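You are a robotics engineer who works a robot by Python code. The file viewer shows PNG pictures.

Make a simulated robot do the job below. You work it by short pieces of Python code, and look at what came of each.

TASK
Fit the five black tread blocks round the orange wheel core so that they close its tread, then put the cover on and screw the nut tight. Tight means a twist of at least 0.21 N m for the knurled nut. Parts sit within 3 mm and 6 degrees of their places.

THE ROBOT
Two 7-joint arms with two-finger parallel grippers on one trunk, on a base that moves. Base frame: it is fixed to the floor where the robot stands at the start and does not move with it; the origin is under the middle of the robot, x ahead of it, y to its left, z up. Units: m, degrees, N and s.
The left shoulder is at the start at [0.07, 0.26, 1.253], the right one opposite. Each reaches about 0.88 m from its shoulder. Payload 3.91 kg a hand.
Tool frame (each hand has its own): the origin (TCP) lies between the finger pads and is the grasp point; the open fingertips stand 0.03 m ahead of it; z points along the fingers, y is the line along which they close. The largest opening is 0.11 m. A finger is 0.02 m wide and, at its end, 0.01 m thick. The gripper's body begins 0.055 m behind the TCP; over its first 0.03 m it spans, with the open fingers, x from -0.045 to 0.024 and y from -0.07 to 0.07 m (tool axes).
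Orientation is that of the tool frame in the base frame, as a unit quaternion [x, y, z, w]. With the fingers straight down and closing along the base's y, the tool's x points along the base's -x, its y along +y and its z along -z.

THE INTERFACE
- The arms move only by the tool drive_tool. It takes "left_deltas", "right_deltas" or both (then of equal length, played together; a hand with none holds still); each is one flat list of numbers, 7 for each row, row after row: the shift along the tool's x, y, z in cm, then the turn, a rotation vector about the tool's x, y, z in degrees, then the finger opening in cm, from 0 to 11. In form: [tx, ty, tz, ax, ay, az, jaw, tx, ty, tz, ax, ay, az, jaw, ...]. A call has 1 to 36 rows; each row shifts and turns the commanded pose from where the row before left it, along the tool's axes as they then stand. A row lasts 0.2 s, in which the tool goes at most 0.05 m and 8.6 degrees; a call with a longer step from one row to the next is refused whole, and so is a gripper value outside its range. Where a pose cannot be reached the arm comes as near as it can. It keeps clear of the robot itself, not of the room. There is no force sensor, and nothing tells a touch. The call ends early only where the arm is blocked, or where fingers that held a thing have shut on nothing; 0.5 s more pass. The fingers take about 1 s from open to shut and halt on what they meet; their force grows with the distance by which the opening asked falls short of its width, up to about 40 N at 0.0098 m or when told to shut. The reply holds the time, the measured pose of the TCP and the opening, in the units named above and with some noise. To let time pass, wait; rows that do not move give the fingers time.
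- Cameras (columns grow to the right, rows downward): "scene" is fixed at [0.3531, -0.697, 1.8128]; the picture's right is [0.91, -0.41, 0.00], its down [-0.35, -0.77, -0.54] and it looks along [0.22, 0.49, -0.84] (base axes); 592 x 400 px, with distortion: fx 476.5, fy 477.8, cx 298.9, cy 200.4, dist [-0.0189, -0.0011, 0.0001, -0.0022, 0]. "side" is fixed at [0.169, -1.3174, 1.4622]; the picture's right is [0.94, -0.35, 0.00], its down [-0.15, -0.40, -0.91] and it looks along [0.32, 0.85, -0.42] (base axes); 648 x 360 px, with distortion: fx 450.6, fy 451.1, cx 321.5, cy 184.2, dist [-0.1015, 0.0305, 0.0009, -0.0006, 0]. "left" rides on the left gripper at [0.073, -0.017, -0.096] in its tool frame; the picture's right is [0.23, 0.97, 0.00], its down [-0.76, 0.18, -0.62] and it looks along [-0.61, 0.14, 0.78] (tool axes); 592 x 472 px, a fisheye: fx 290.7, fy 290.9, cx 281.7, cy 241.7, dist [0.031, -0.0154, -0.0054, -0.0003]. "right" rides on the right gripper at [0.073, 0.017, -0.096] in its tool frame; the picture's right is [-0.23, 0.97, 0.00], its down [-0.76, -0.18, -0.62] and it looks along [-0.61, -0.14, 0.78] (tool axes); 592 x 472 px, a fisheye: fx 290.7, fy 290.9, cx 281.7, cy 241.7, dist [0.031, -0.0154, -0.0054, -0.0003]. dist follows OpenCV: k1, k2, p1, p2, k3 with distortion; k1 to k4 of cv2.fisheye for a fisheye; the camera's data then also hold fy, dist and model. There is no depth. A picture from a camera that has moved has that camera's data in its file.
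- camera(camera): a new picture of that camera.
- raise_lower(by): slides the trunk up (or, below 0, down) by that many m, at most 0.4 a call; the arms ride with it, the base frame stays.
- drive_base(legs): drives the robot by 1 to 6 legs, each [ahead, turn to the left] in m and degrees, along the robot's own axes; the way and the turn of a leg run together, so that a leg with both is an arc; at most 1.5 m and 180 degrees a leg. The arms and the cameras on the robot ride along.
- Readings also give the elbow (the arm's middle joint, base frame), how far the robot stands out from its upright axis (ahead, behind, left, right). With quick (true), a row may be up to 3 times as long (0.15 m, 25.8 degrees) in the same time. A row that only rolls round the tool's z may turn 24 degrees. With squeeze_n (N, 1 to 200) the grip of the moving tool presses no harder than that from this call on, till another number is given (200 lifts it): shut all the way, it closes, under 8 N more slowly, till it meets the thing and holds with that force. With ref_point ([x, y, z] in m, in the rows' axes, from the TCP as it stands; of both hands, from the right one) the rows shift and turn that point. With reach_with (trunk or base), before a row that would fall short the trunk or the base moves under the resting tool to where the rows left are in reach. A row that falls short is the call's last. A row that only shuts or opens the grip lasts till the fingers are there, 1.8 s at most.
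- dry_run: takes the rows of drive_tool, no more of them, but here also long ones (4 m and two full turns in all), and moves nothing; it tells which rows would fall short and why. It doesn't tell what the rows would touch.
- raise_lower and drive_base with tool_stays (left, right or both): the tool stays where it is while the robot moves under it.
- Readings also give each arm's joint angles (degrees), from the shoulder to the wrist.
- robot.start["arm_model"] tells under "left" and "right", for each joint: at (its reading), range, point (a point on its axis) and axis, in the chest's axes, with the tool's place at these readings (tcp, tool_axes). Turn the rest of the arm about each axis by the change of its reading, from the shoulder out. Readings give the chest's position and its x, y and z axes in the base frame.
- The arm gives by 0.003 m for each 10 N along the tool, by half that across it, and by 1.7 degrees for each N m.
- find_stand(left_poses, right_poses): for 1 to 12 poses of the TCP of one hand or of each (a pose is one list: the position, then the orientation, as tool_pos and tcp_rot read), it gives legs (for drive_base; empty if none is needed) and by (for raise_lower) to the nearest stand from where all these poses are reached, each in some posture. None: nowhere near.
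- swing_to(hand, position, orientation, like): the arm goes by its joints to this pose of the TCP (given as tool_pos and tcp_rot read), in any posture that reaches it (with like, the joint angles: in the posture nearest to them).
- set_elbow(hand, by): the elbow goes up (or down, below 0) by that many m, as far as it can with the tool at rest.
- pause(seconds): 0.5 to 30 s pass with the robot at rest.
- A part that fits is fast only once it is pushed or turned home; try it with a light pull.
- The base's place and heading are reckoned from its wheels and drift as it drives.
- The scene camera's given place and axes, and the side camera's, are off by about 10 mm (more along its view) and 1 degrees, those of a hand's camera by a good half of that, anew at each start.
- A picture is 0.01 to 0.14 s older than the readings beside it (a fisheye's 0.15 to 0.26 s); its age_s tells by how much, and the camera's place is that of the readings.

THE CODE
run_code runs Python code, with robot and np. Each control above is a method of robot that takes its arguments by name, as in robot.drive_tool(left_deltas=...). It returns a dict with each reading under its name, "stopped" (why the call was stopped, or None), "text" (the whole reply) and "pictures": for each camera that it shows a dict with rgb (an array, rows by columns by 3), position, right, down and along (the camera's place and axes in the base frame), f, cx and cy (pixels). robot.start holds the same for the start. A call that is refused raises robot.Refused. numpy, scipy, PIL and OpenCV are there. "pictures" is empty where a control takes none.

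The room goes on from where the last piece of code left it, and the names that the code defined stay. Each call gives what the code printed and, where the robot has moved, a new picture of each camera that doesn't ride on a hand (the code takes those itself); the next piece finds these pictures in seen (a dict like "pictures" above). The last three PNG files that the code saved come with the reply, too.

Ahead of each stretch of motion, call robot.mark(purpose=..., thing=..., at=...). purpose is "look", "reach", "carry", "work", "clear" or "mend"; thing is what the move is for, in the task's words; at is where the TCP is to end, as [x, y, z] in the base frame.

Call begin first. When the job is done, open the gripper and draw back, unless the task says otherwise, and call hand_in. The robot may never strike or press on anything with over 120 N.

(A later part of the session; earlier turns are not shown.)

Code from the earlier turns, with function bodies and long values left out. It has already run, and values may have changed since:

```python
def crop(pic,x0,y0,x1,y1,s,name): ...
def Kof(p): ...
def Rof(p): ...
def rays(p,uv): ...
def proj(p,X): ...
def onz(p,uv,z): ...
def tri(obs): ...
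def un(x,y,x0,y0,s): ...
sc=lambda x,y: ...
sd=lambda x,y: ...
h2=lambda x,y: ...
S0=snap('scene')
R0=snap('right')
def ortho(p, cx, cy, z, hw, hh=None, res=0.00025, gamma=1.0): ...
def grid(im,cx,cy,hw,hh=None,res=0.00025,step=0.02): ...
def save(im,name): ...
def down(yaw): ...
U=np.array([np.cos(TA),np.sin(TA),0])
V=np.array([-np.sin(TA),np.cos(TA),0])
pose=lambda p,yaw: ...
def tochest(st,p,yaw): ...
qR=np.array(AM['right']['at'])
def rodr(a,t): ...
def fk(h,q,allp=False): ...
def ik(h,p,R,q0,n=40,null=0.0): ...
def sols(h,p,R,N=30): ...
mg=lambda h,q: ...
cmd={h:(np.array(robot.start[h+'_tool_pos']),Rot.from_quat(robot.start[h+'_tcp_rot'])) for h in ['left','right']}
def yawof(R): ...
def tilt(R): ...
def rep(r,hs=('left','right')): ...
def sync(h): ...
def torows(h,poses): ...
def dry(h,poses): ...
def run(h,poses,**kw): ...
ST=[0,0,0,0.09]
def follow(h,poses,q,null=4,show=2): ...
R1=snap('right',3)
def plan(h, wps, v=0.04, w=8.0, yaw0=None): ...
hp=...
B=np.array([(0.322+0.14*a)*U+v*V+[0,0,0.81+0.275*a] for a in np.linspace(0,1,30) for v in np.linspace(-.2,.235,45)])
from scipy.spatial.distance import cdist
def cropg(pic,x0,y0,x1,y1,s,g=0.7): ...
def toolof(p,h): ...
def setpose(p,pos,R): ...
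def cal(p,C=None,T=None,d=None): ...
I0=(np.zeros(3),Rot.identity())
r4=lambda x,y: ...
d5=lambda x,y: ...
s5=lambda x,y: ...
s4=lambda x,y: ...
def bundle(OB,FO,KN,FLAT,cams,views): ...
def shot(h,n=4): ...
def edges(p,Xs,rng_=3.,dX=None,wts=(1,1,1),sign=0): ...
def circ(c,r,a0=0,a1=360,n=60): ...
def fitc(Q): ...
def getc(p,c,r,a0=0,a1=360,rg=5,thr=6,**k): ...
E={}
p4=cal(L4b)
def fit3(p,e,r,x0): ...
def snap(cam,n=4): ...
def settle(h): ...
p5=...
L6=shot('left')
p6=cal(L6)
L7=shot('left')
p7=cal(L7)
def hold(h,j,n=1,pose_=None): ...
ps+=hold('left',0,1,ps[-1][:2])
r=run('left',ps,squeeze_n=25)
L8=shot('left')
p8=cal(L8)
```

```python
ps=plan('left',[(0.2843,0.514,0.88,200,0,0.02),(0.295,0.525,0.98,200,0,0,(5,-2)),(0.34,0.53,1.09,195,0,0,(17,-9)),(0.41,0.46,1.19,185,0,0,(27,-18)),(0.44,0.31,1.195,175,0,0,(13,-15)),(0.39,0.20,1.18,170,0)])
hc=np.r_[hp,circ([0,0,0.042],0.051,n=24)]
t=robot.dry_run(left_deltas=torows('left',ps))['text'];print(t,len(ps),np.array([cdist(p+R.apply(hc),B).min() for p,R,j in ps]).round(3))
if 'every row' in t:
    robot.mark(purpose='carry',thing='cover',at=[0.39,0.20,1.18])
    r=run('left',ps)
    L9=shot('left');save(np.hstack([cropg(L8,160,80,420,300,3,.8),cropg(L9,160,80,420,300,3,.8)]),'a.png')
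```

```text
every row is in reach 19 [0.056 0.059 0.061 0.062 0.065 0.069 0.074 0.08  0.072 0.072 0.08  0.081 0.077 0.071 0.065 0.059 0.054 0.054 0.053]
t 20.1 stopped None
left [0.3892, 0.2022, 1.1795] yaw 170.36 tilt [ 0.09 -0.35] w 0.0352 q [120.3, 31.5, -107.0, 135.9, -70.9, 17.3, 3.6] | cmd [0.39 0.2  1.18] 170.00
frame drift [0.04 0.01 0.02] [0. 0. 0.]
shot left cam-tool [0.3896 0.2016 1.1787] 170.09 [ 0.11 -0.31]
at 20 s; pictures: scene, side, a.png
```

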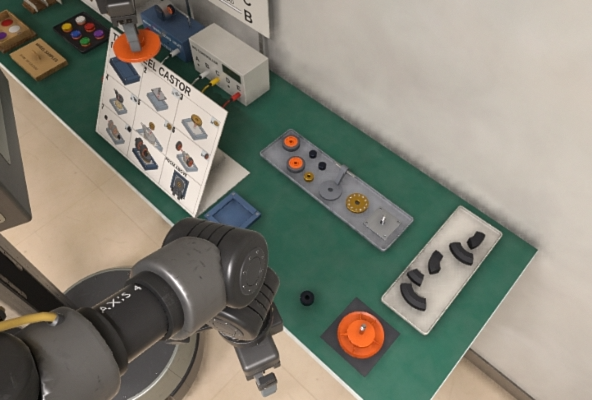

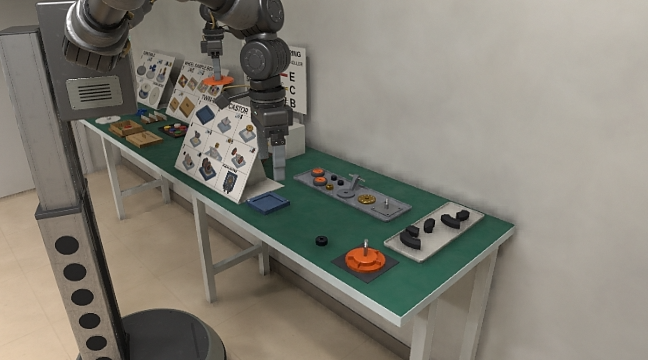

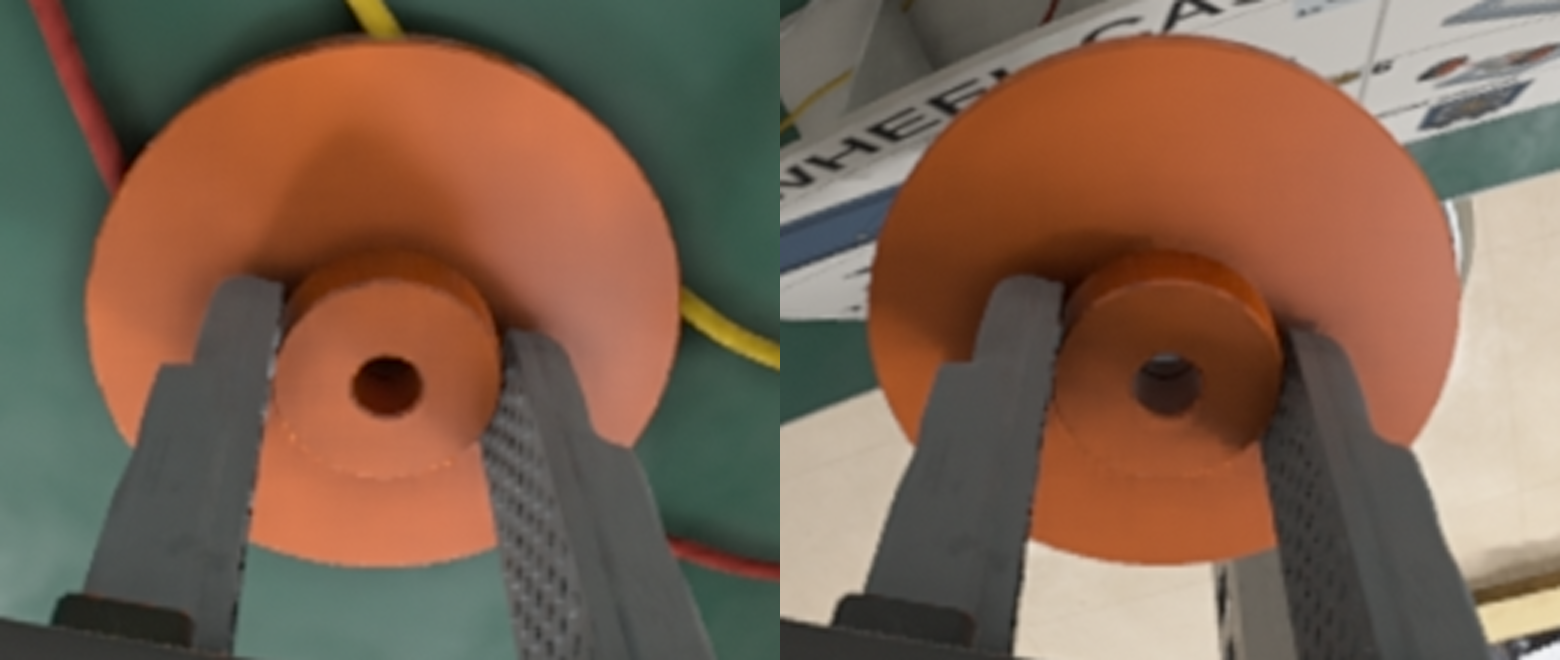

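```python
print('leg',onz(cal(R1),r4(333,256),0),onz(cal(R0),h2(567,301),0))
WS=(0.375,-0.715,55,0.09)
Sc=cal(S0)
bl={k:onz(Sc,un(x,y,385,220,10),0.82)[0] for k,(x,y) in dict(A=(265,770),B=(310,570),C=(497,410),D=(765,330),E=(925,195)).items()}
print(bl)
qw=np.array([90,20,-110,120,-66,-10,0.])
for nm,h,p,yaw in [('core','right',[.612,-.473,.85],260),('coreN','right',[.59,-.505,.92],260),('hov','right',[.612,-.473,.95],260),('nut','right',[.54,-.352,.84],260)]+[(k,'right',[*v[:2],.845],260) for k,v in bl.items()]+[('L','left',[.612,-.473,.86],225),('L','left',[.612,-.473,.95],225)]:
    pc,Rc=tochest(WS,p,yaw);q,e=ik(h,pc,Rc,qw,60,10);print(nm,pc.round(3),np.round(q),round(e,4))
qT,e=ik('right',*tochest(ST,[0.40,-0.15,1.08],205),qw,60,10);print(qT,e,fk('right',qT,True)[2][3])
for a in np.linspace(0,1,9):
    T,Rt=fk('right',qR+(qT-qR)*a);print((T+[0,0,1.343]).round(3),Rt[:,2].round(2))
```

```text
leg [[ 0.7308 -0.5626  0.    ]] [[ 0.7298 -0.5627  0.    ]]
{'A': array([ 0.7507, -0.4486,  0.82  ]), 'B': array([ 0.7853, -0.412 ,  0.82  ]), 'C': array([ 0.8462, -0.396 ,  0.82  ]), 'D': array([ 0.915 , -0.4049,  0.82  ]), 'E': array([ 0.9708, -0.3912,  0.82  ])}
core [ 0.334 -0.055 -0.493] [  70.    4. -116.  106.  -69.  -27.  -14.] 0.0
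coreN [ 0.295 -0.056 -0.423] [  81.   -2. -120.  122.  -69.  -23.    7.] 0.0
hov [ 0.334 -0.055 -0.393] [  87.    1. -117.  121.  -67.  -16.    2.] 0.0
nut [ 0.392  0.073 -0.503] [  65.  -13. -108.   72.  -71.  -19.  -29.] 0.0
A [ 0.434 -0.155 -0.498] [  69.   21. -108.   96.  -66.  -22.  -42.] 0.0
B [ 0.484 -0.162 -0.498] [  70.   20. -106.   85.  -66.  -17.  -51.] 0.0
C [ 0.532 -0.203 -0.498] [  70.   22. -103.   75.  -65.  -13.  -63.] 0.0
D [ 0.564 -0.265 -0.498] [  70.   26. -101.   66.  -64.   -9.  -75.] 0.0
E [ 0.607 -0.302 -0.498] [  70.   22. -101.   47.  -64.   -2.  -88.] 0.0
L [ 0.334 -0.055 -0.483] [  69.  -12. -113.   90.  -71.  -20.    3.] 0.0
L [ 0.334 -0.055 -0.393] [  86.  -14. -114.  103.  -69.   -9.   17.] 0.0
[ 107.3968   20.2493 -114.0921  128.9287  -66.026     1.8818   -9.376 ] 1.7480913652954897e-16 [ 0.4218 -0.3641  0.0973]
[ 0.378 -0.498  1.136] [ 0. -0. -1.]
[ 0.343 -0.509  1.103] [ 0.05  0.15 -0.99]
[ 0.333 -0.468  1.058] [ 0.08  0.33 -0.94]
[ 0.346 -0.389  1.027] [ 0.07  0.5  -0.86]
[ 0.365 -0.293  1.02 ] [-0.    0.61 -0.79]
[ 0.374 -0.206  1.033] [-0.11  0.62 -0.78]
[ 0.373 -0.146  1.049] [-0.18  0.51 -0.84]
[ 0.376 -0.127  1.061] [-0.16  0.29 -0.94]
[ 0.4  -0.15  1.08] [ 0.  0. -1.]
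at 20 s; pictures: none, as the robot has not moved
```

```python
qT,e=ik('right',*tochest(ST,[0.39,-0.15,1.05],205),qw,60,10)
robot.mark(purpose='reach',thing='tread block',at=[0.39,-0.15,1.05])
r=robot.swing_to(hand='right',position=[0.39,-0.15,1.05],orientation=[float(x) for x in down(205).as_quat()],like=[float(x) for x in qT])
cmd['right']=(np.array([0.39,-0.15,1.05]),down(205));rep(r);print(r['text'])
```

```text
t 24.8 stopped None
left [0.3888, 0.2017, 1.1801] yaw 170.24 tilt [ 0.08 -0.35] w 0.0352 q [120.4, 31.4, -106.9, 135.8, -70.9, 17.4, 3.7] | cmd [0.39 0.2  1.18] 170.00
right [0.3899, -0.1493, 1.0502] yaw -155.18 tilt [ 0.25 -0.06] w 0.1098 q [102.8, 19.5, -115.1, 129.4, -66.4, -3.6, -8.3] | cmd [ 0.39 -0.15  1.05] -155.00
time: 24.8
left_tool_pos: [0.3888, 0.2017, 1.1801]
left_tcp_rot: [0.996, -0.085, 0.001, 0.003]
left_width: 0.0352
left_joint angles: [120.4, 31.4, -106.9, 135.8, -70.9, 17.4, 3.7]
left_elbow: [0.3672, 0.4315, 1.5058]
right_tool_pos: [0.3899, -0.1493, 1.0502]
right_tcp_rot: [0.977, 0.215, 0.002, 0.001]
right_width: 0.1098
right_joint angles: [102.8, 19.5, -115.1, 129.4, -66.4, -3.6, -8.3]
right_elbow: [0.4299, -0.3597, 1.4118]
trunk travel left (down, up): [-0.853, 0.087]
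robot x, y, heading: [0.0057, -0.0043, 0.0]
stands out: [0.495, 0.284, 0.504, 0.435]
chest position: [-0.0008, 0.0017, 1.3446]
chest axes: [[1.0, 0.0, -0.0003], [0.0, 1.0, -0.0004], [0.0003, 0.0004, 1.0]]
at 25 s; pictures: scene, side
```

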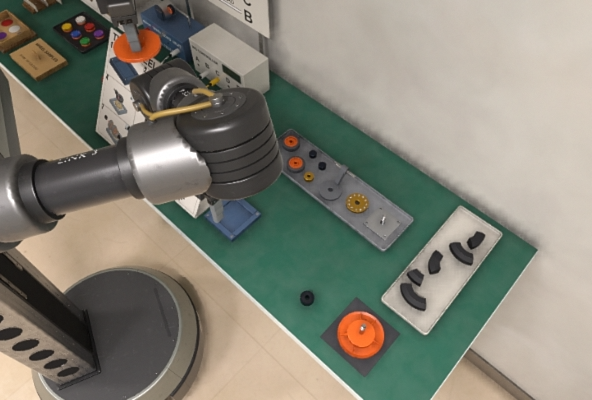

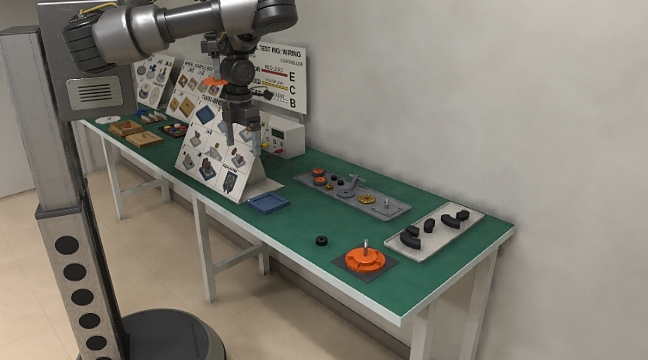

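```python
R2=shot('right');S5=shot('scene',4);D5=shot('side',4)
save(cropg(R2,0,0,592,330,3,.8),'a.png')
robot.mark(purpose='reach',thing='tread block',at=[0.735,-0.48,1.05])
r=robot.drive_base(legs=[[0,-61.5],[0.812,0],[0,116.5]]);rep(r);print(r['text'])
R3=shot('right');save(cropg(R3,0,0,592,330,3,.8),'b.png')
```

```text
frame drift [0.02 0.02 0.02] [0. 0. 0.]
shot right cam-tool [ 0.3908 -0.151   1.0488] -155.01 [0.16 0.06]
t 36.6 stopped None
left [0.465, -0.2712, 1.181] yaw -135.80 tilt [ 0.09 -0.21] w 0.0352 q [120.3, 31.5, -106.9, 135.7, -71.1, 17.5, 3.4] | cmd [0.39 0.2  1.18] 170.00
right [0.7506, -0.4763, 1.0497] yaw -100.71 tilt [0. 0.] w 0.1098 q [102.7, 19.5, -114.9, 129.5, -66.5, -3.5, -8.7] | cmd [ 0.39 -0.15  1.05] -155.00
time: 36.6
left_tool_pos: [0.465, -0.2712, 1.181]
left_tcp_rot: [0.926, 0.376, 0.0, 0.002]
left_width: 0.0352
left_joint angles: [120.3, 31.5, -106.9, 135.7, -71.1, 17.5, 3.4]
left_elbow: [0.2654, -0.1531, 1.5041]
right_tool_pos: [0.7506, -0.4763, 1.0497]
right_tcp_rot: [0.77, 0.638, 0.0, 0.0]
right_width: 0.1098
right_joint angles: [102.7, 19.5, -114.9, 129.5, -66.5, -3.5, -8.7]
right_elbow: [0.9423, -0.5674, 1.412]
trunk travel left (down, up): [-0.854, 0.086]
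robot x, y, heading: [0.4019, -0.7057, 54.2]
stands out: [0.495, 0.284, 0.505, 0.435]
chest position: [0.4, -0.7032, 1.344]
chest axes: [[0.5863, 0.8101, -0.0003], [-0.8101, 0.5863, -0.0006], [-0.0003, 0.0006, 1.0]]
frame drift [0.03 0.03 0.02] [0. 0. 0.]
shot right cam-tool [ 0.7497 -0.4779  1.0495] -100.63 [0.1  0.13]
at 37 s; pictures: scene, side, a.png, b.png
```

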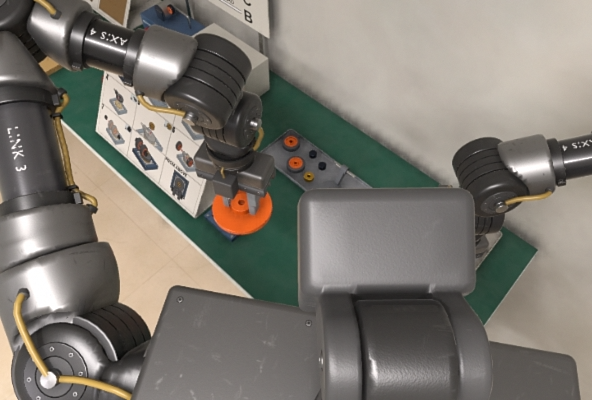

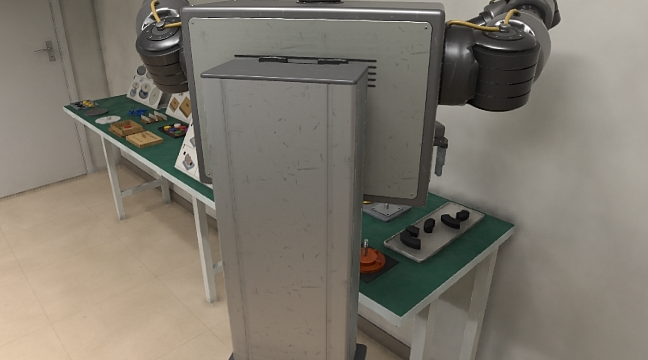

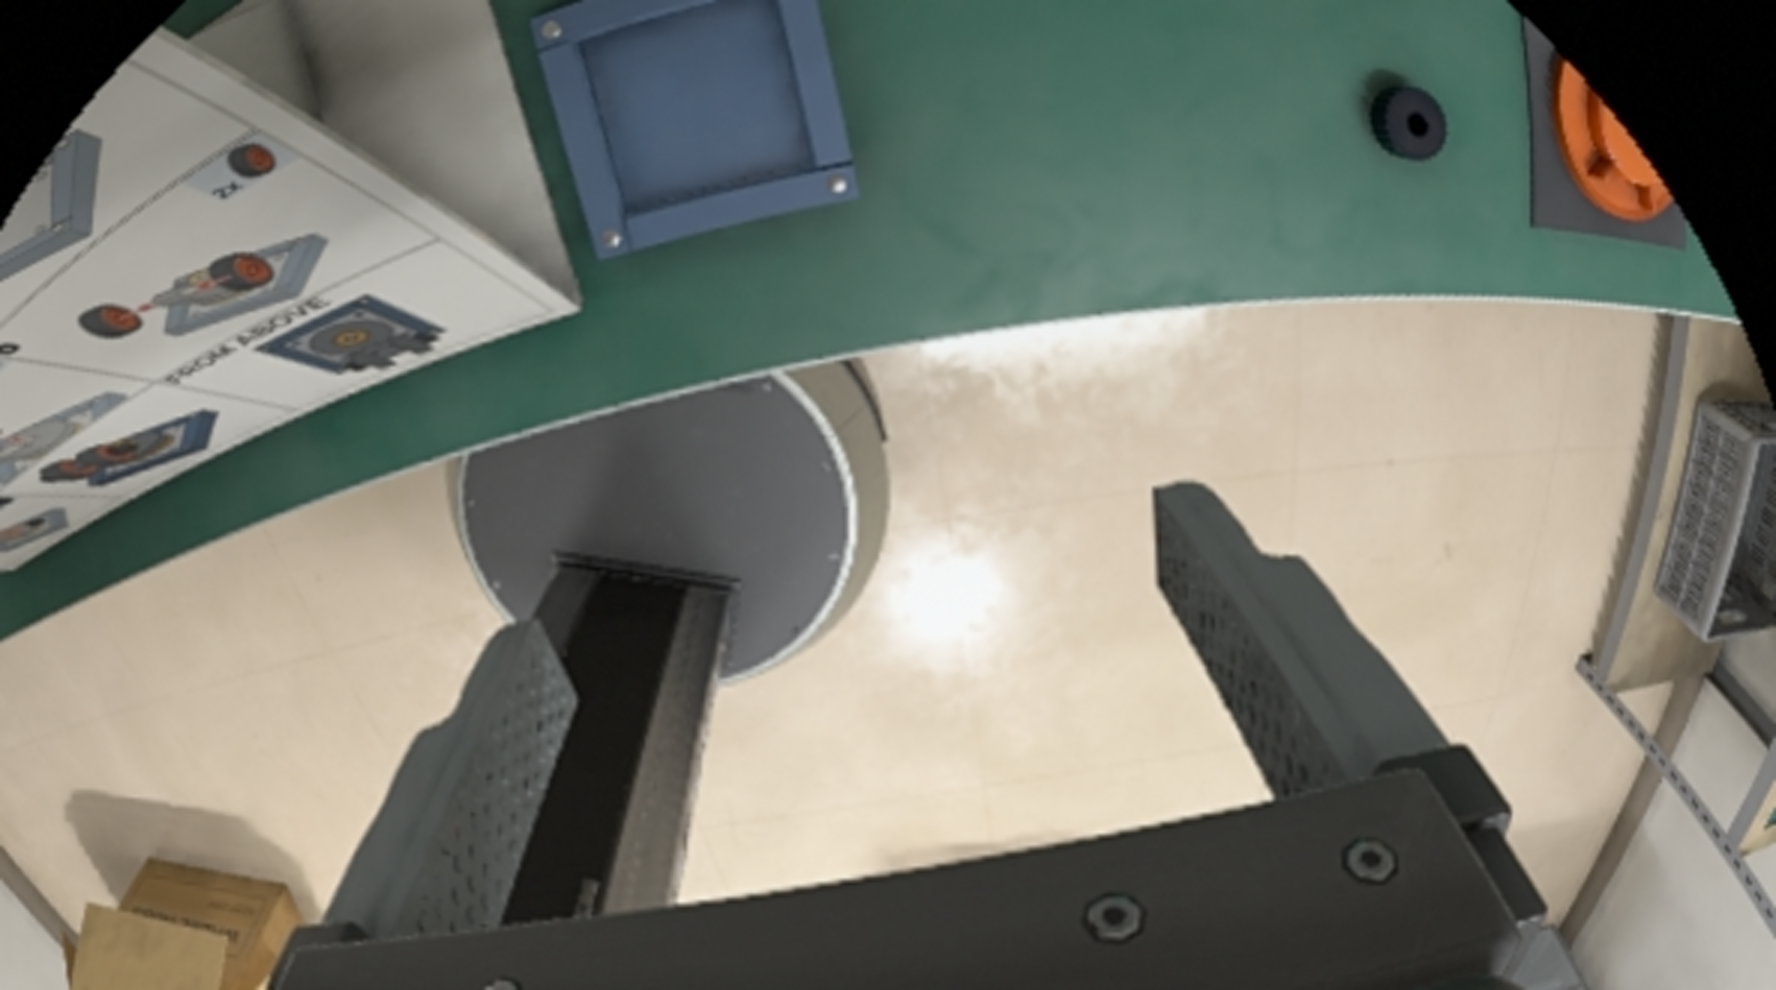

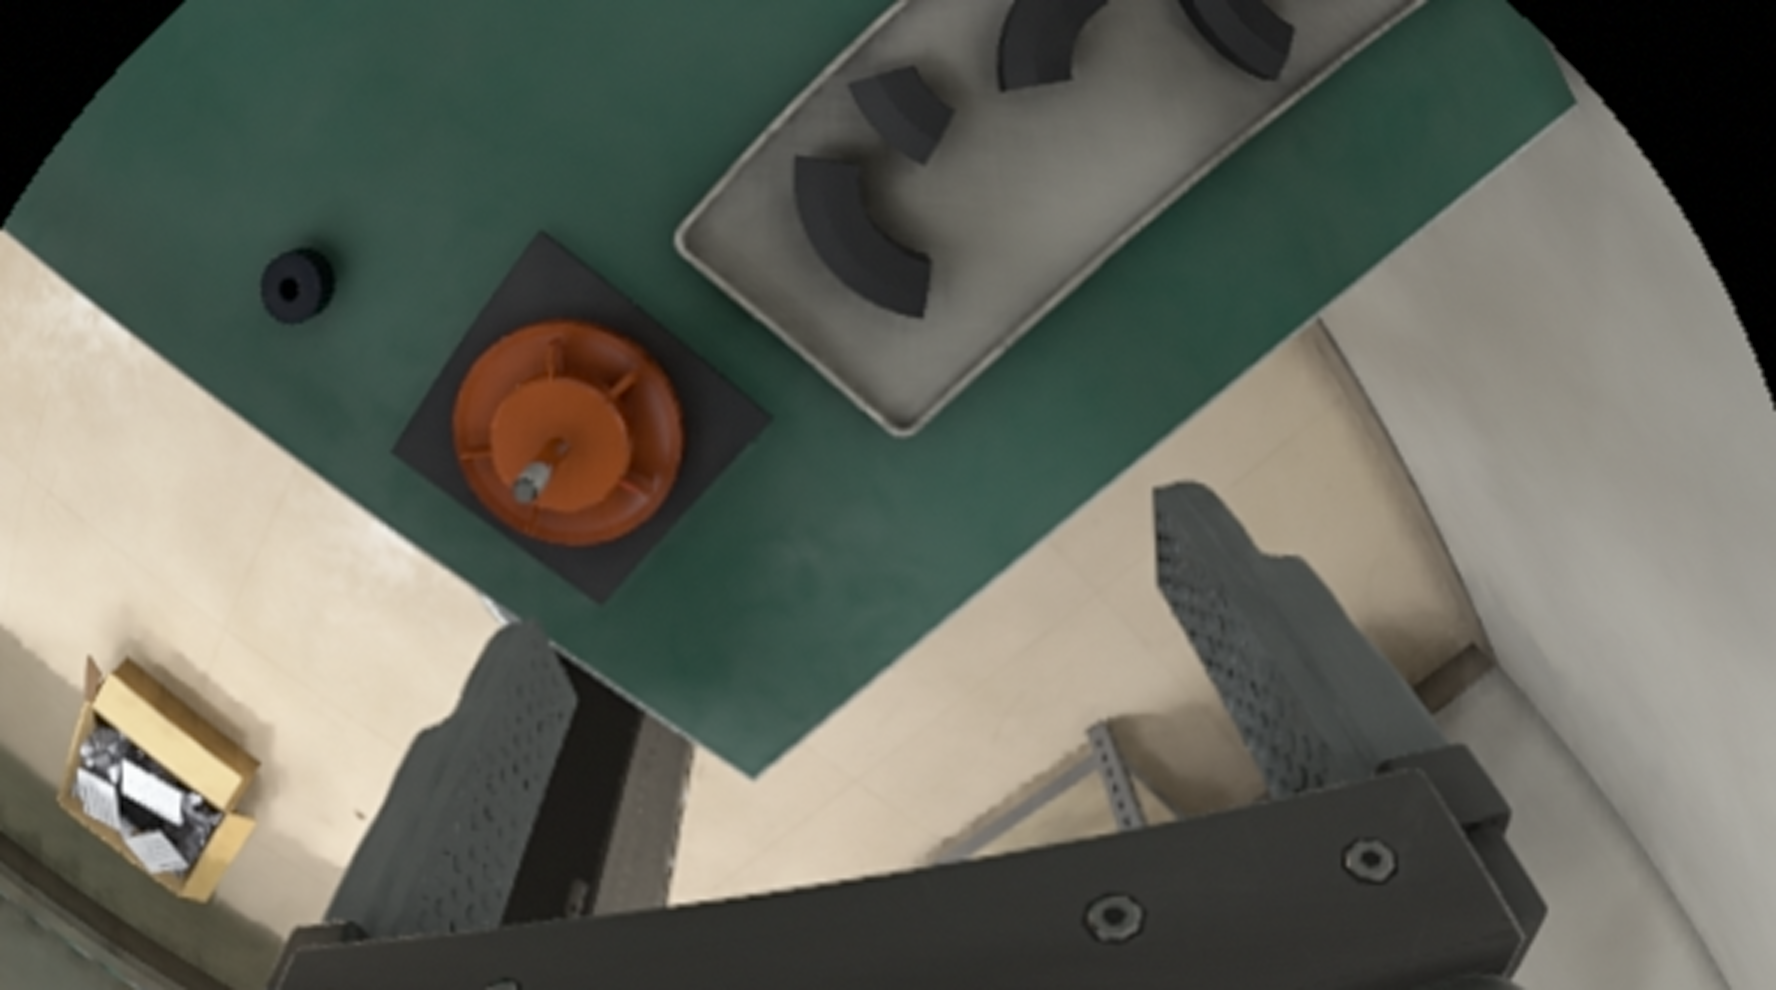

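```python
ST=[0.400,-0.7032,54.15,0.09]
cmd['right']=(np.array([0.7502,-0.477,1.05]),down(259.25));cmd['left']=(np.array([0.4665,-0.2715,1.18]),down(224.15))
r=robot.pause(seconds=0.5);rep(r)
R3=shot('right',6);L10=shot('left')
save(cropg(R3,120,65,270,210,8,.6),'a.png')
save(grid(ortho(cal(R3),0.70,-0.45,0.815,0.20,0.125,0.00025,0.6),0.70,-0.45,0.20,0.125,0.00025),'b.png')
save(cropg(L10,0,0,592,330,2,.8),'c.png')
print(onz(cal(R3),[un(1492,662,0,0,3),un(1315,322,0,0,3)],0)@np.c_[U,V],onz(cal(R3),[un(1577,101,0,0,3),un(754,780,0,0,3),un(0,229,0,0,3)],0.8)@np.c_[U,V])
print(onz(cal(S0),[[530,399],[470,358]],0)@np.c_[U,V],onz(cal(S0),[[537,250],[270,70]],0.8)@np.c_[U,V])
# finger outline (camera-side face x=+0.01)
pt=cal(L6,T=I0)
for uv in [(537,532),(455,522),(408,628),(360,630),(295,765),(215,925)]:
    d=rays(pt,un(*uv,100,40,4))[0];print(uv,pt['position']+d*(0.009-pt['position'][0])/d[0]+[0,0.02725,0])
```

```text
t 37.1 stopped None
left [0.4652, -0.2708, 1.1808] yaw -135.80 tilt [ 0.09 -0.21] w 0.0352 q [120.3, 31.5, -106.9, 135.7, -71.1, 17.6, 3.4] | cmd [ 0.4665 -0.2715  1.18  ] -135.85
right [0.751, -0.4768, 1.0496] yaw -100.71 tilt [0. 0.] w 0.1098 q [102.7, 19.6, -114.9, 129.5, -66.4, -3.5, -8.7] | cmd [ 0.7502 -0.477   1.05  ] -100.75
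frame drift [0.03 0.04 0.03 0.05 0.07] [0. 0. 0.]
shot right cam-tool [ 0.7504 -0.4772  1.0501] -100.65 [-0.03  0.19]
frame drift [0.03 0.03 0.03] [0. 0. 0.]
shot left cam-tool [ 0.4677 -0.2713  1.1798] -135.87 [ 0.04 -0.08]
[[ 0.8468 -2.1329]
 [ 0.8629 -1.3099]] [[ 0.8432 -0.8758]
 [ 0.2887 -0.866 ]
 [ 0.2966 -0.3376]]
[[ 0.8531 -1.1974]
 [ 0.8343 -0.9567]] [[ 0.8193 -0.8689]
 [ 0.836   0.0363]]
(537, 532) [ 0.009  -0.0003  0.0295]
(455, 522) [ 0.009  -0.0097  0.0285]
(408, 628) [ 0.009  -0.0094  0.0037]
(360, 630) [ 0.009  -0.0138  0.0019]
(295, 765) [ 0.009  -0.0135 -0.02  ]
(215, 925) [ 0.009  -0.0138 -0.0388]
at 37 s; pictures: scene, side, a.png, b.png, c.png
```

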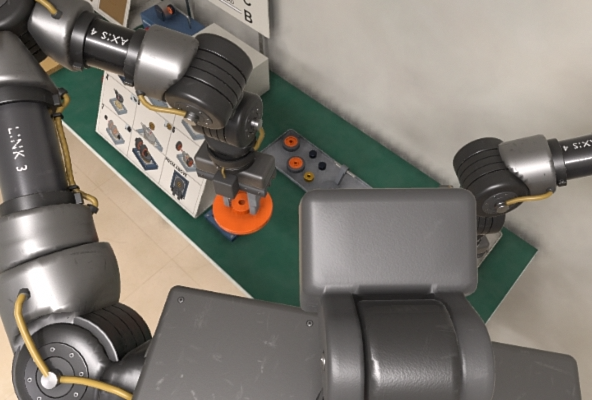

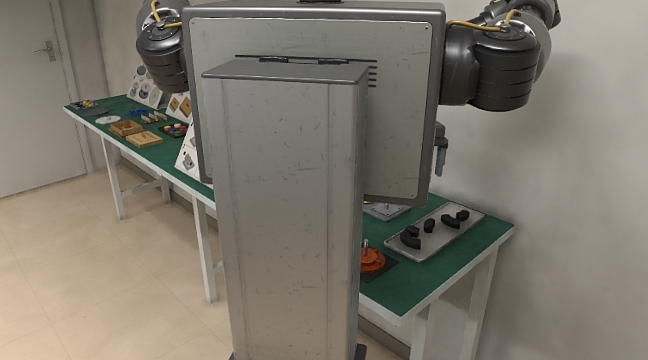

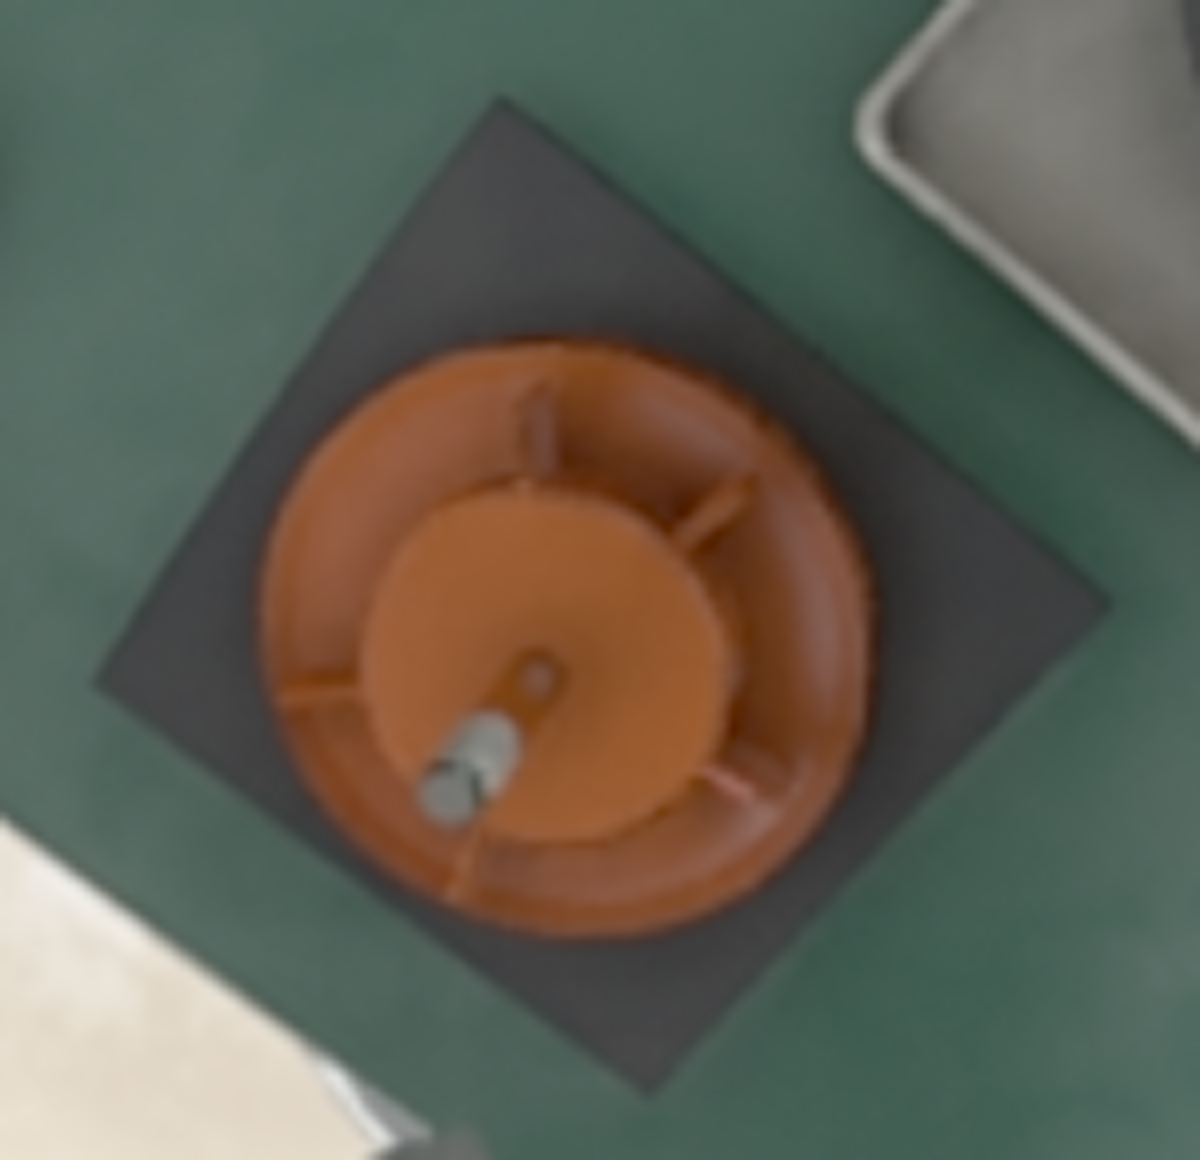

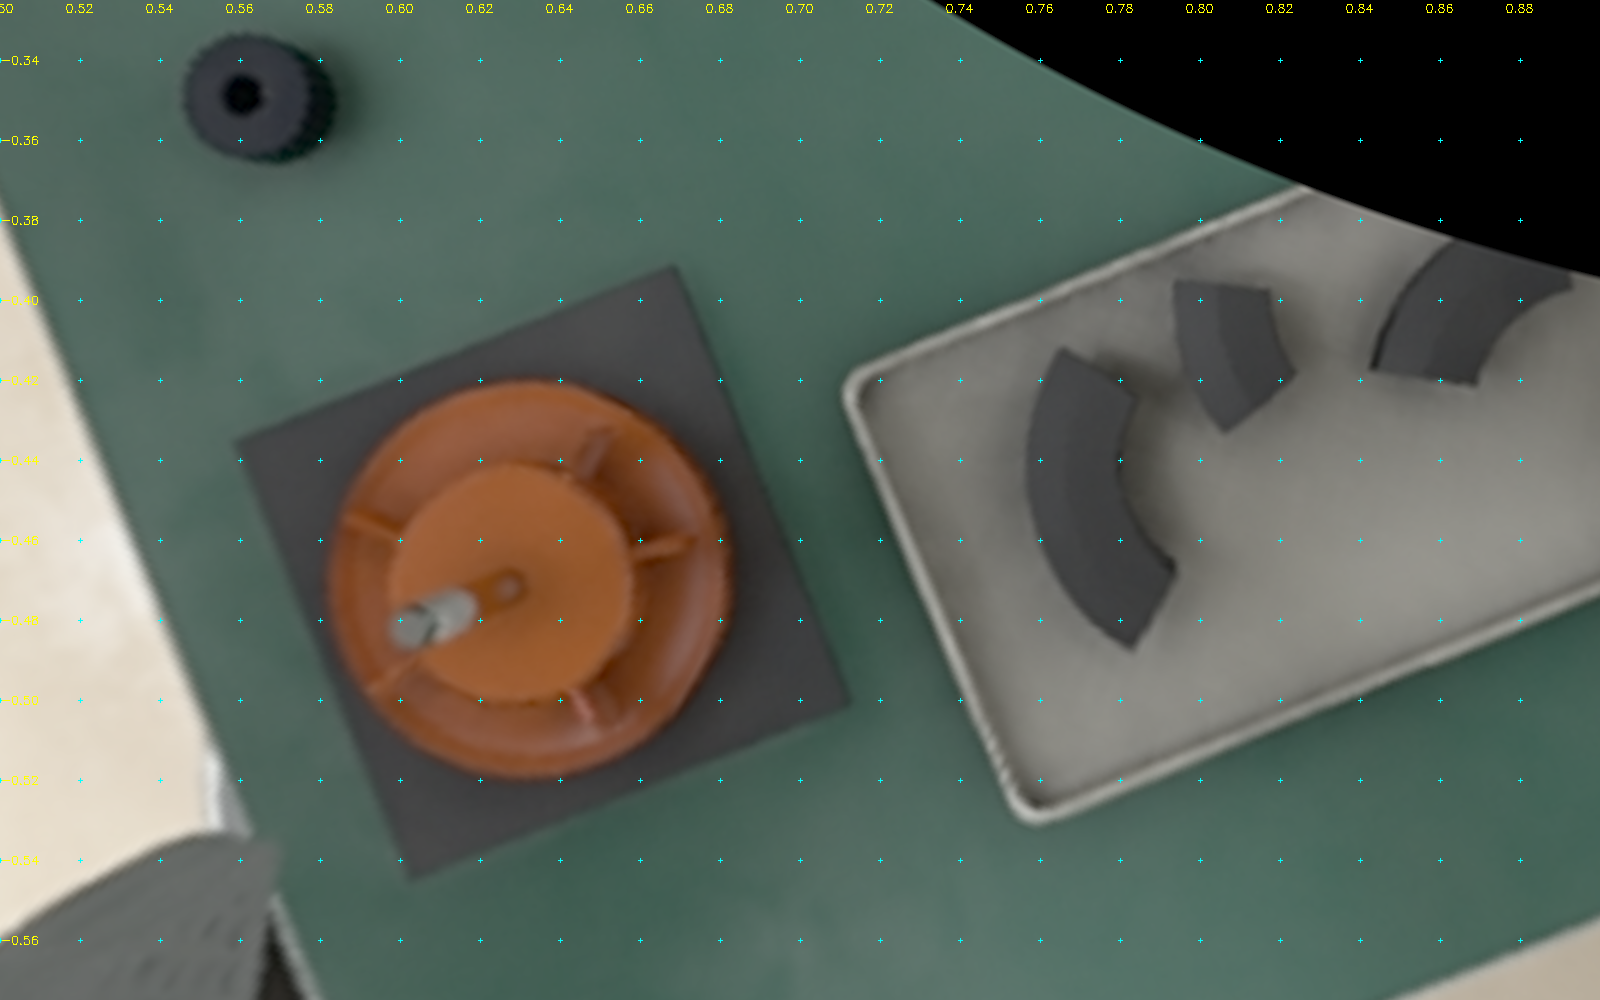

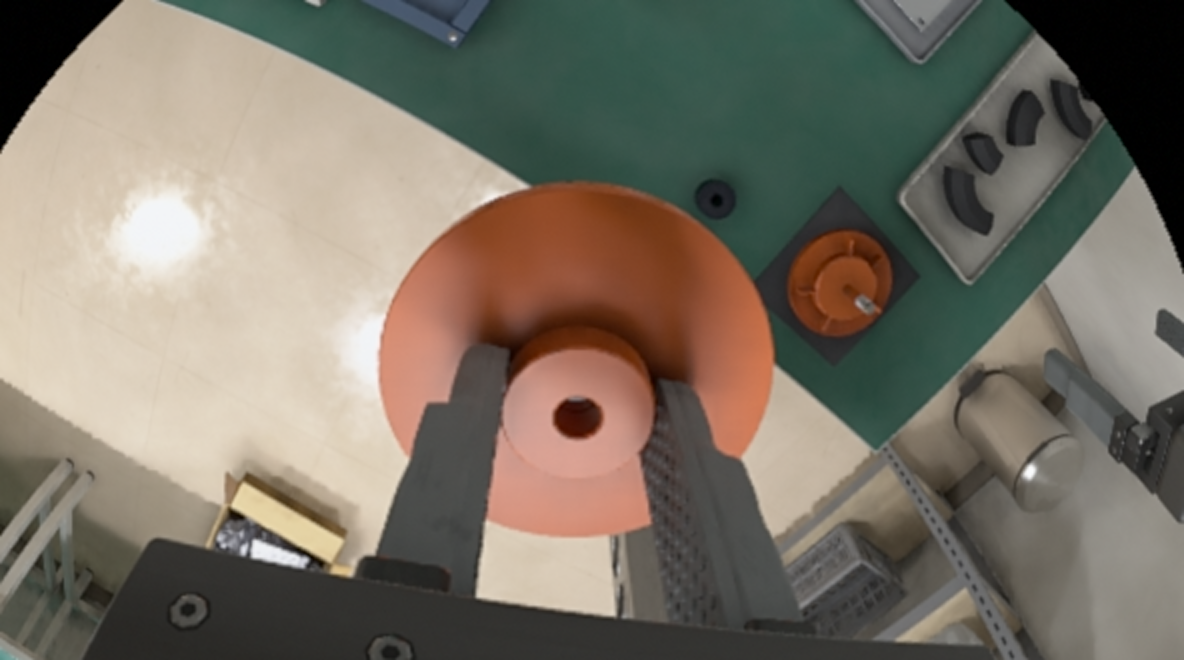

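```python
def go(h,wps,still=2,v=0.04,check=True,**kw):
    ps=plan(h,wps,v=v,yaw0=kw.pop('yaw0',None));ps+=[ps[-1]]*still
    if check:
        t=robot.dry_run(**{h+'_deltas':torows(h,ps[:36])})['text']
        if 'every row' not in t: raise Exception(t)
    return run(h,ps,**kw)
robot.mark(purpose='reach',thing='longest tread block',at=[0.771,-0.452,0.845])
r=go('right',[(0.771,-0.452,0.895,284,3.8)])
R4=shot('right',6);L11=shot('left')
save(cropg(R4,0,0,592,330,3,.6),'a.png')
save(cropg(L11,340,0,592,240,6,.6),'b.png')
save(cropg(R3,210,0,450,160,6,.6),'c.png')
```

```text
t 38.6 stopped None
right [0.7691, -0.4504, 0.8951] yaw -75.87 tilt [-0.25  0.05] w 0.0375 q [84.5, 16.9, -124.1, 107.0, -56.6, -14.8, -52.9] | cmd [ 0.771 -0.452  0.895] -76.00
frame drift [0.06 0.03 0.05 0.08 0.06] [0. 0. 0.]
shot right cam-tool [ 0.7696 -0.4519  0.8939] -75.77 [-0.26  0.05]
frame drift [0.01 0.02 0.03] [0. 0. 0.]
shot left cam-tool [ 0.4681 -0.2714  1.1797] -135.89 [ 0.04 -0.07]
at 39 s; pictures: scene, side, a.png, b.png, c.png
```

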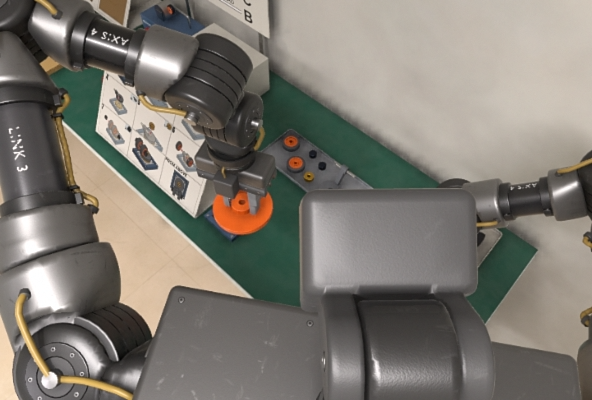

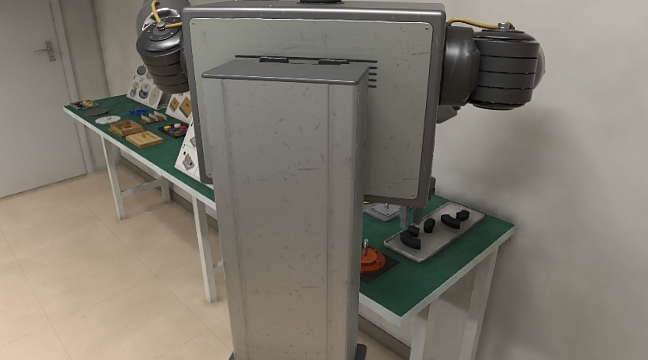

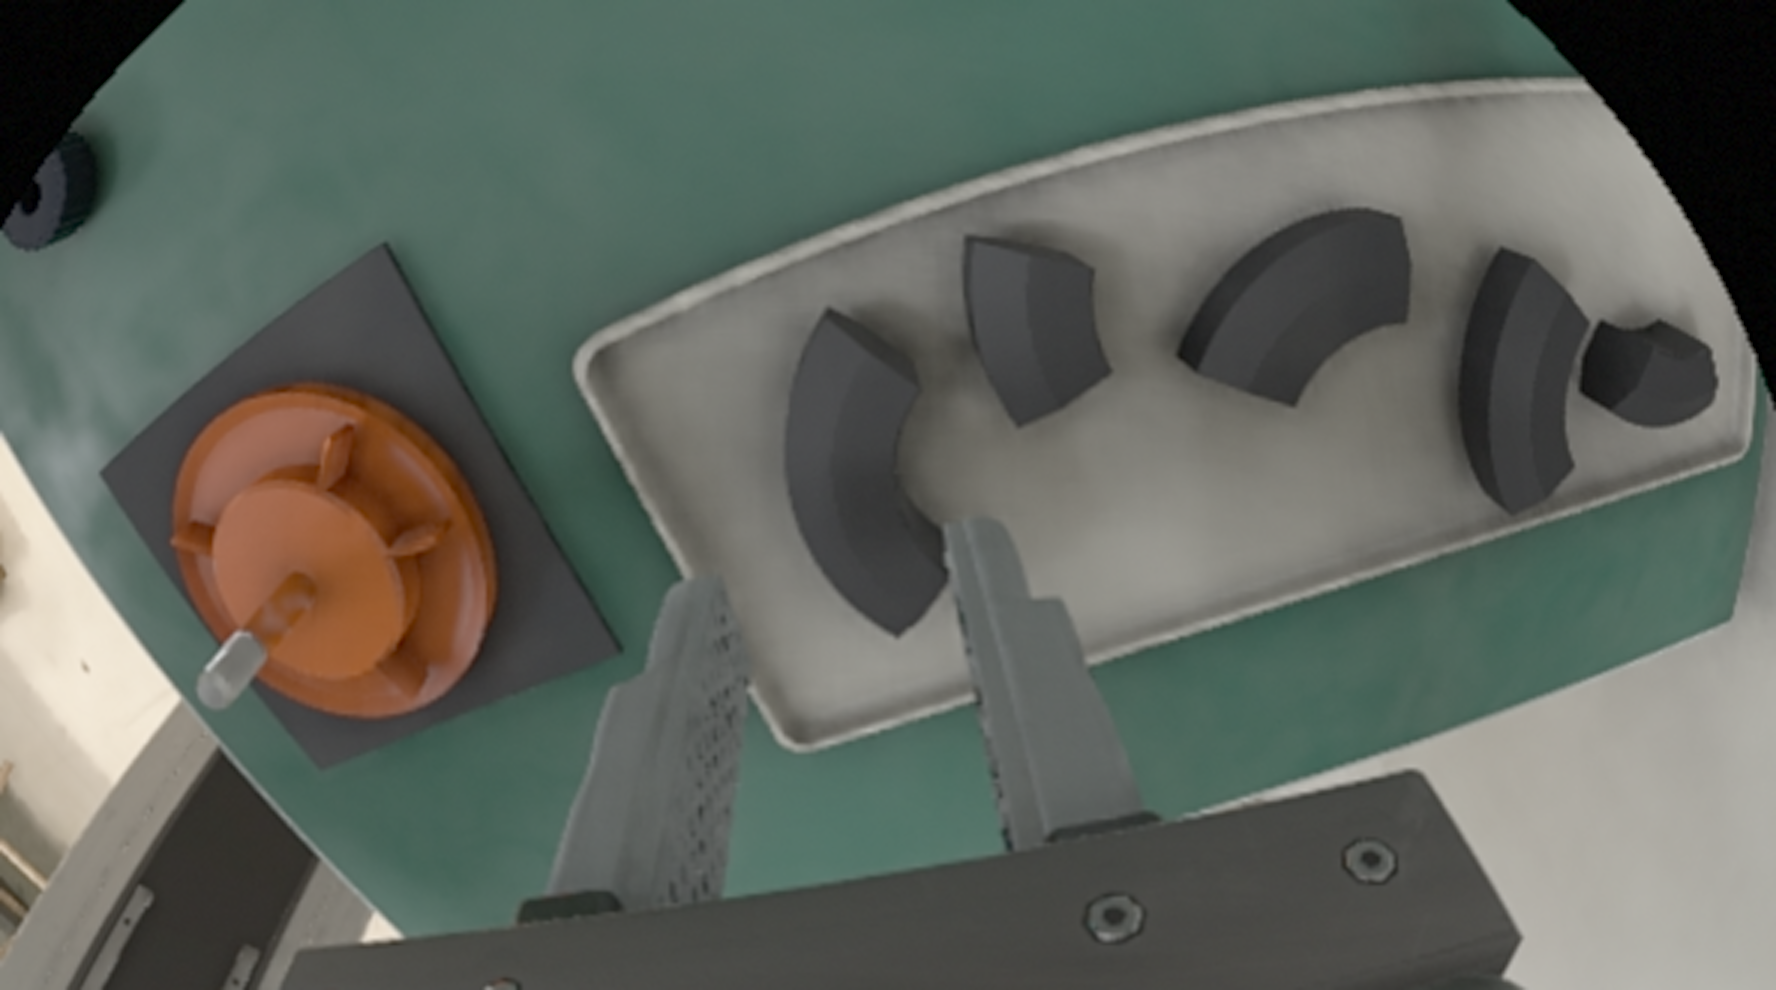

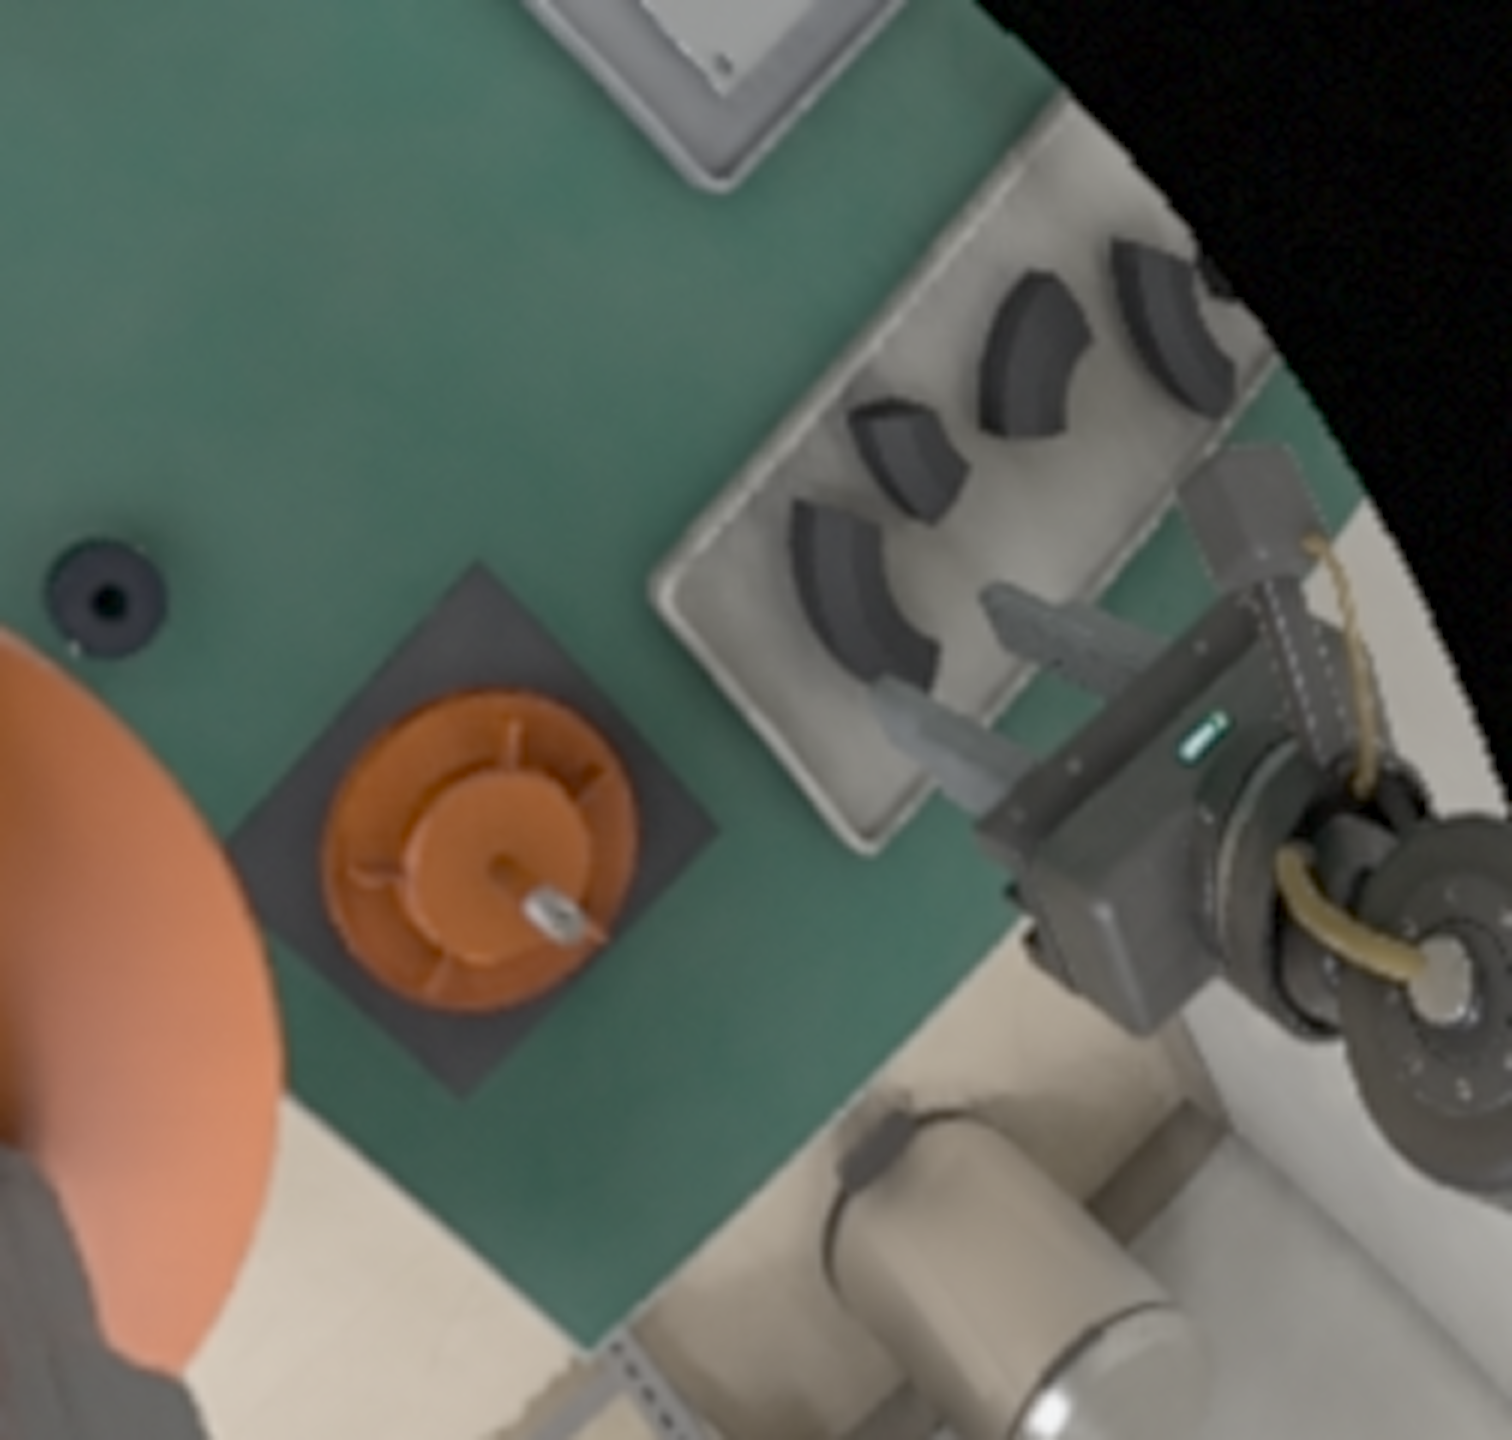

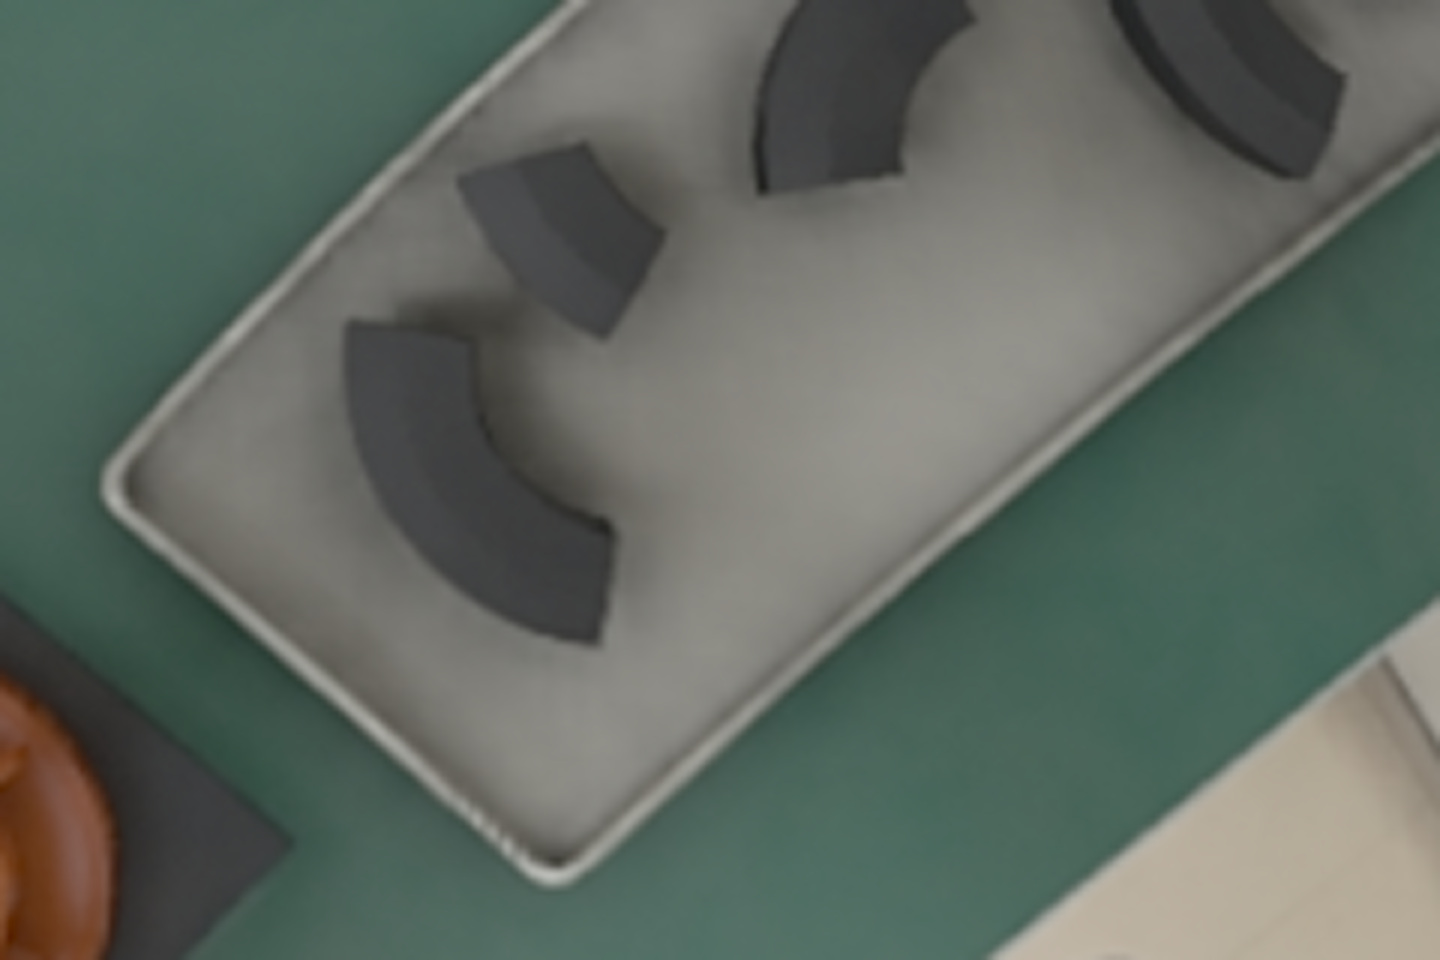

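```python
save(cropg(R4,45,115,180,250,9,.7),'a.png')
im=cropg(R4,385,60,585,180,8,1.0).astype(float);save(255*np.clip((im-5)/60,0,1)**.8,'b.png')
save(cropg(R4,205,90,375,250,8,.6),'c.png')
```

```text
at 39 s; pictures: a.png, b.png, c.png
```

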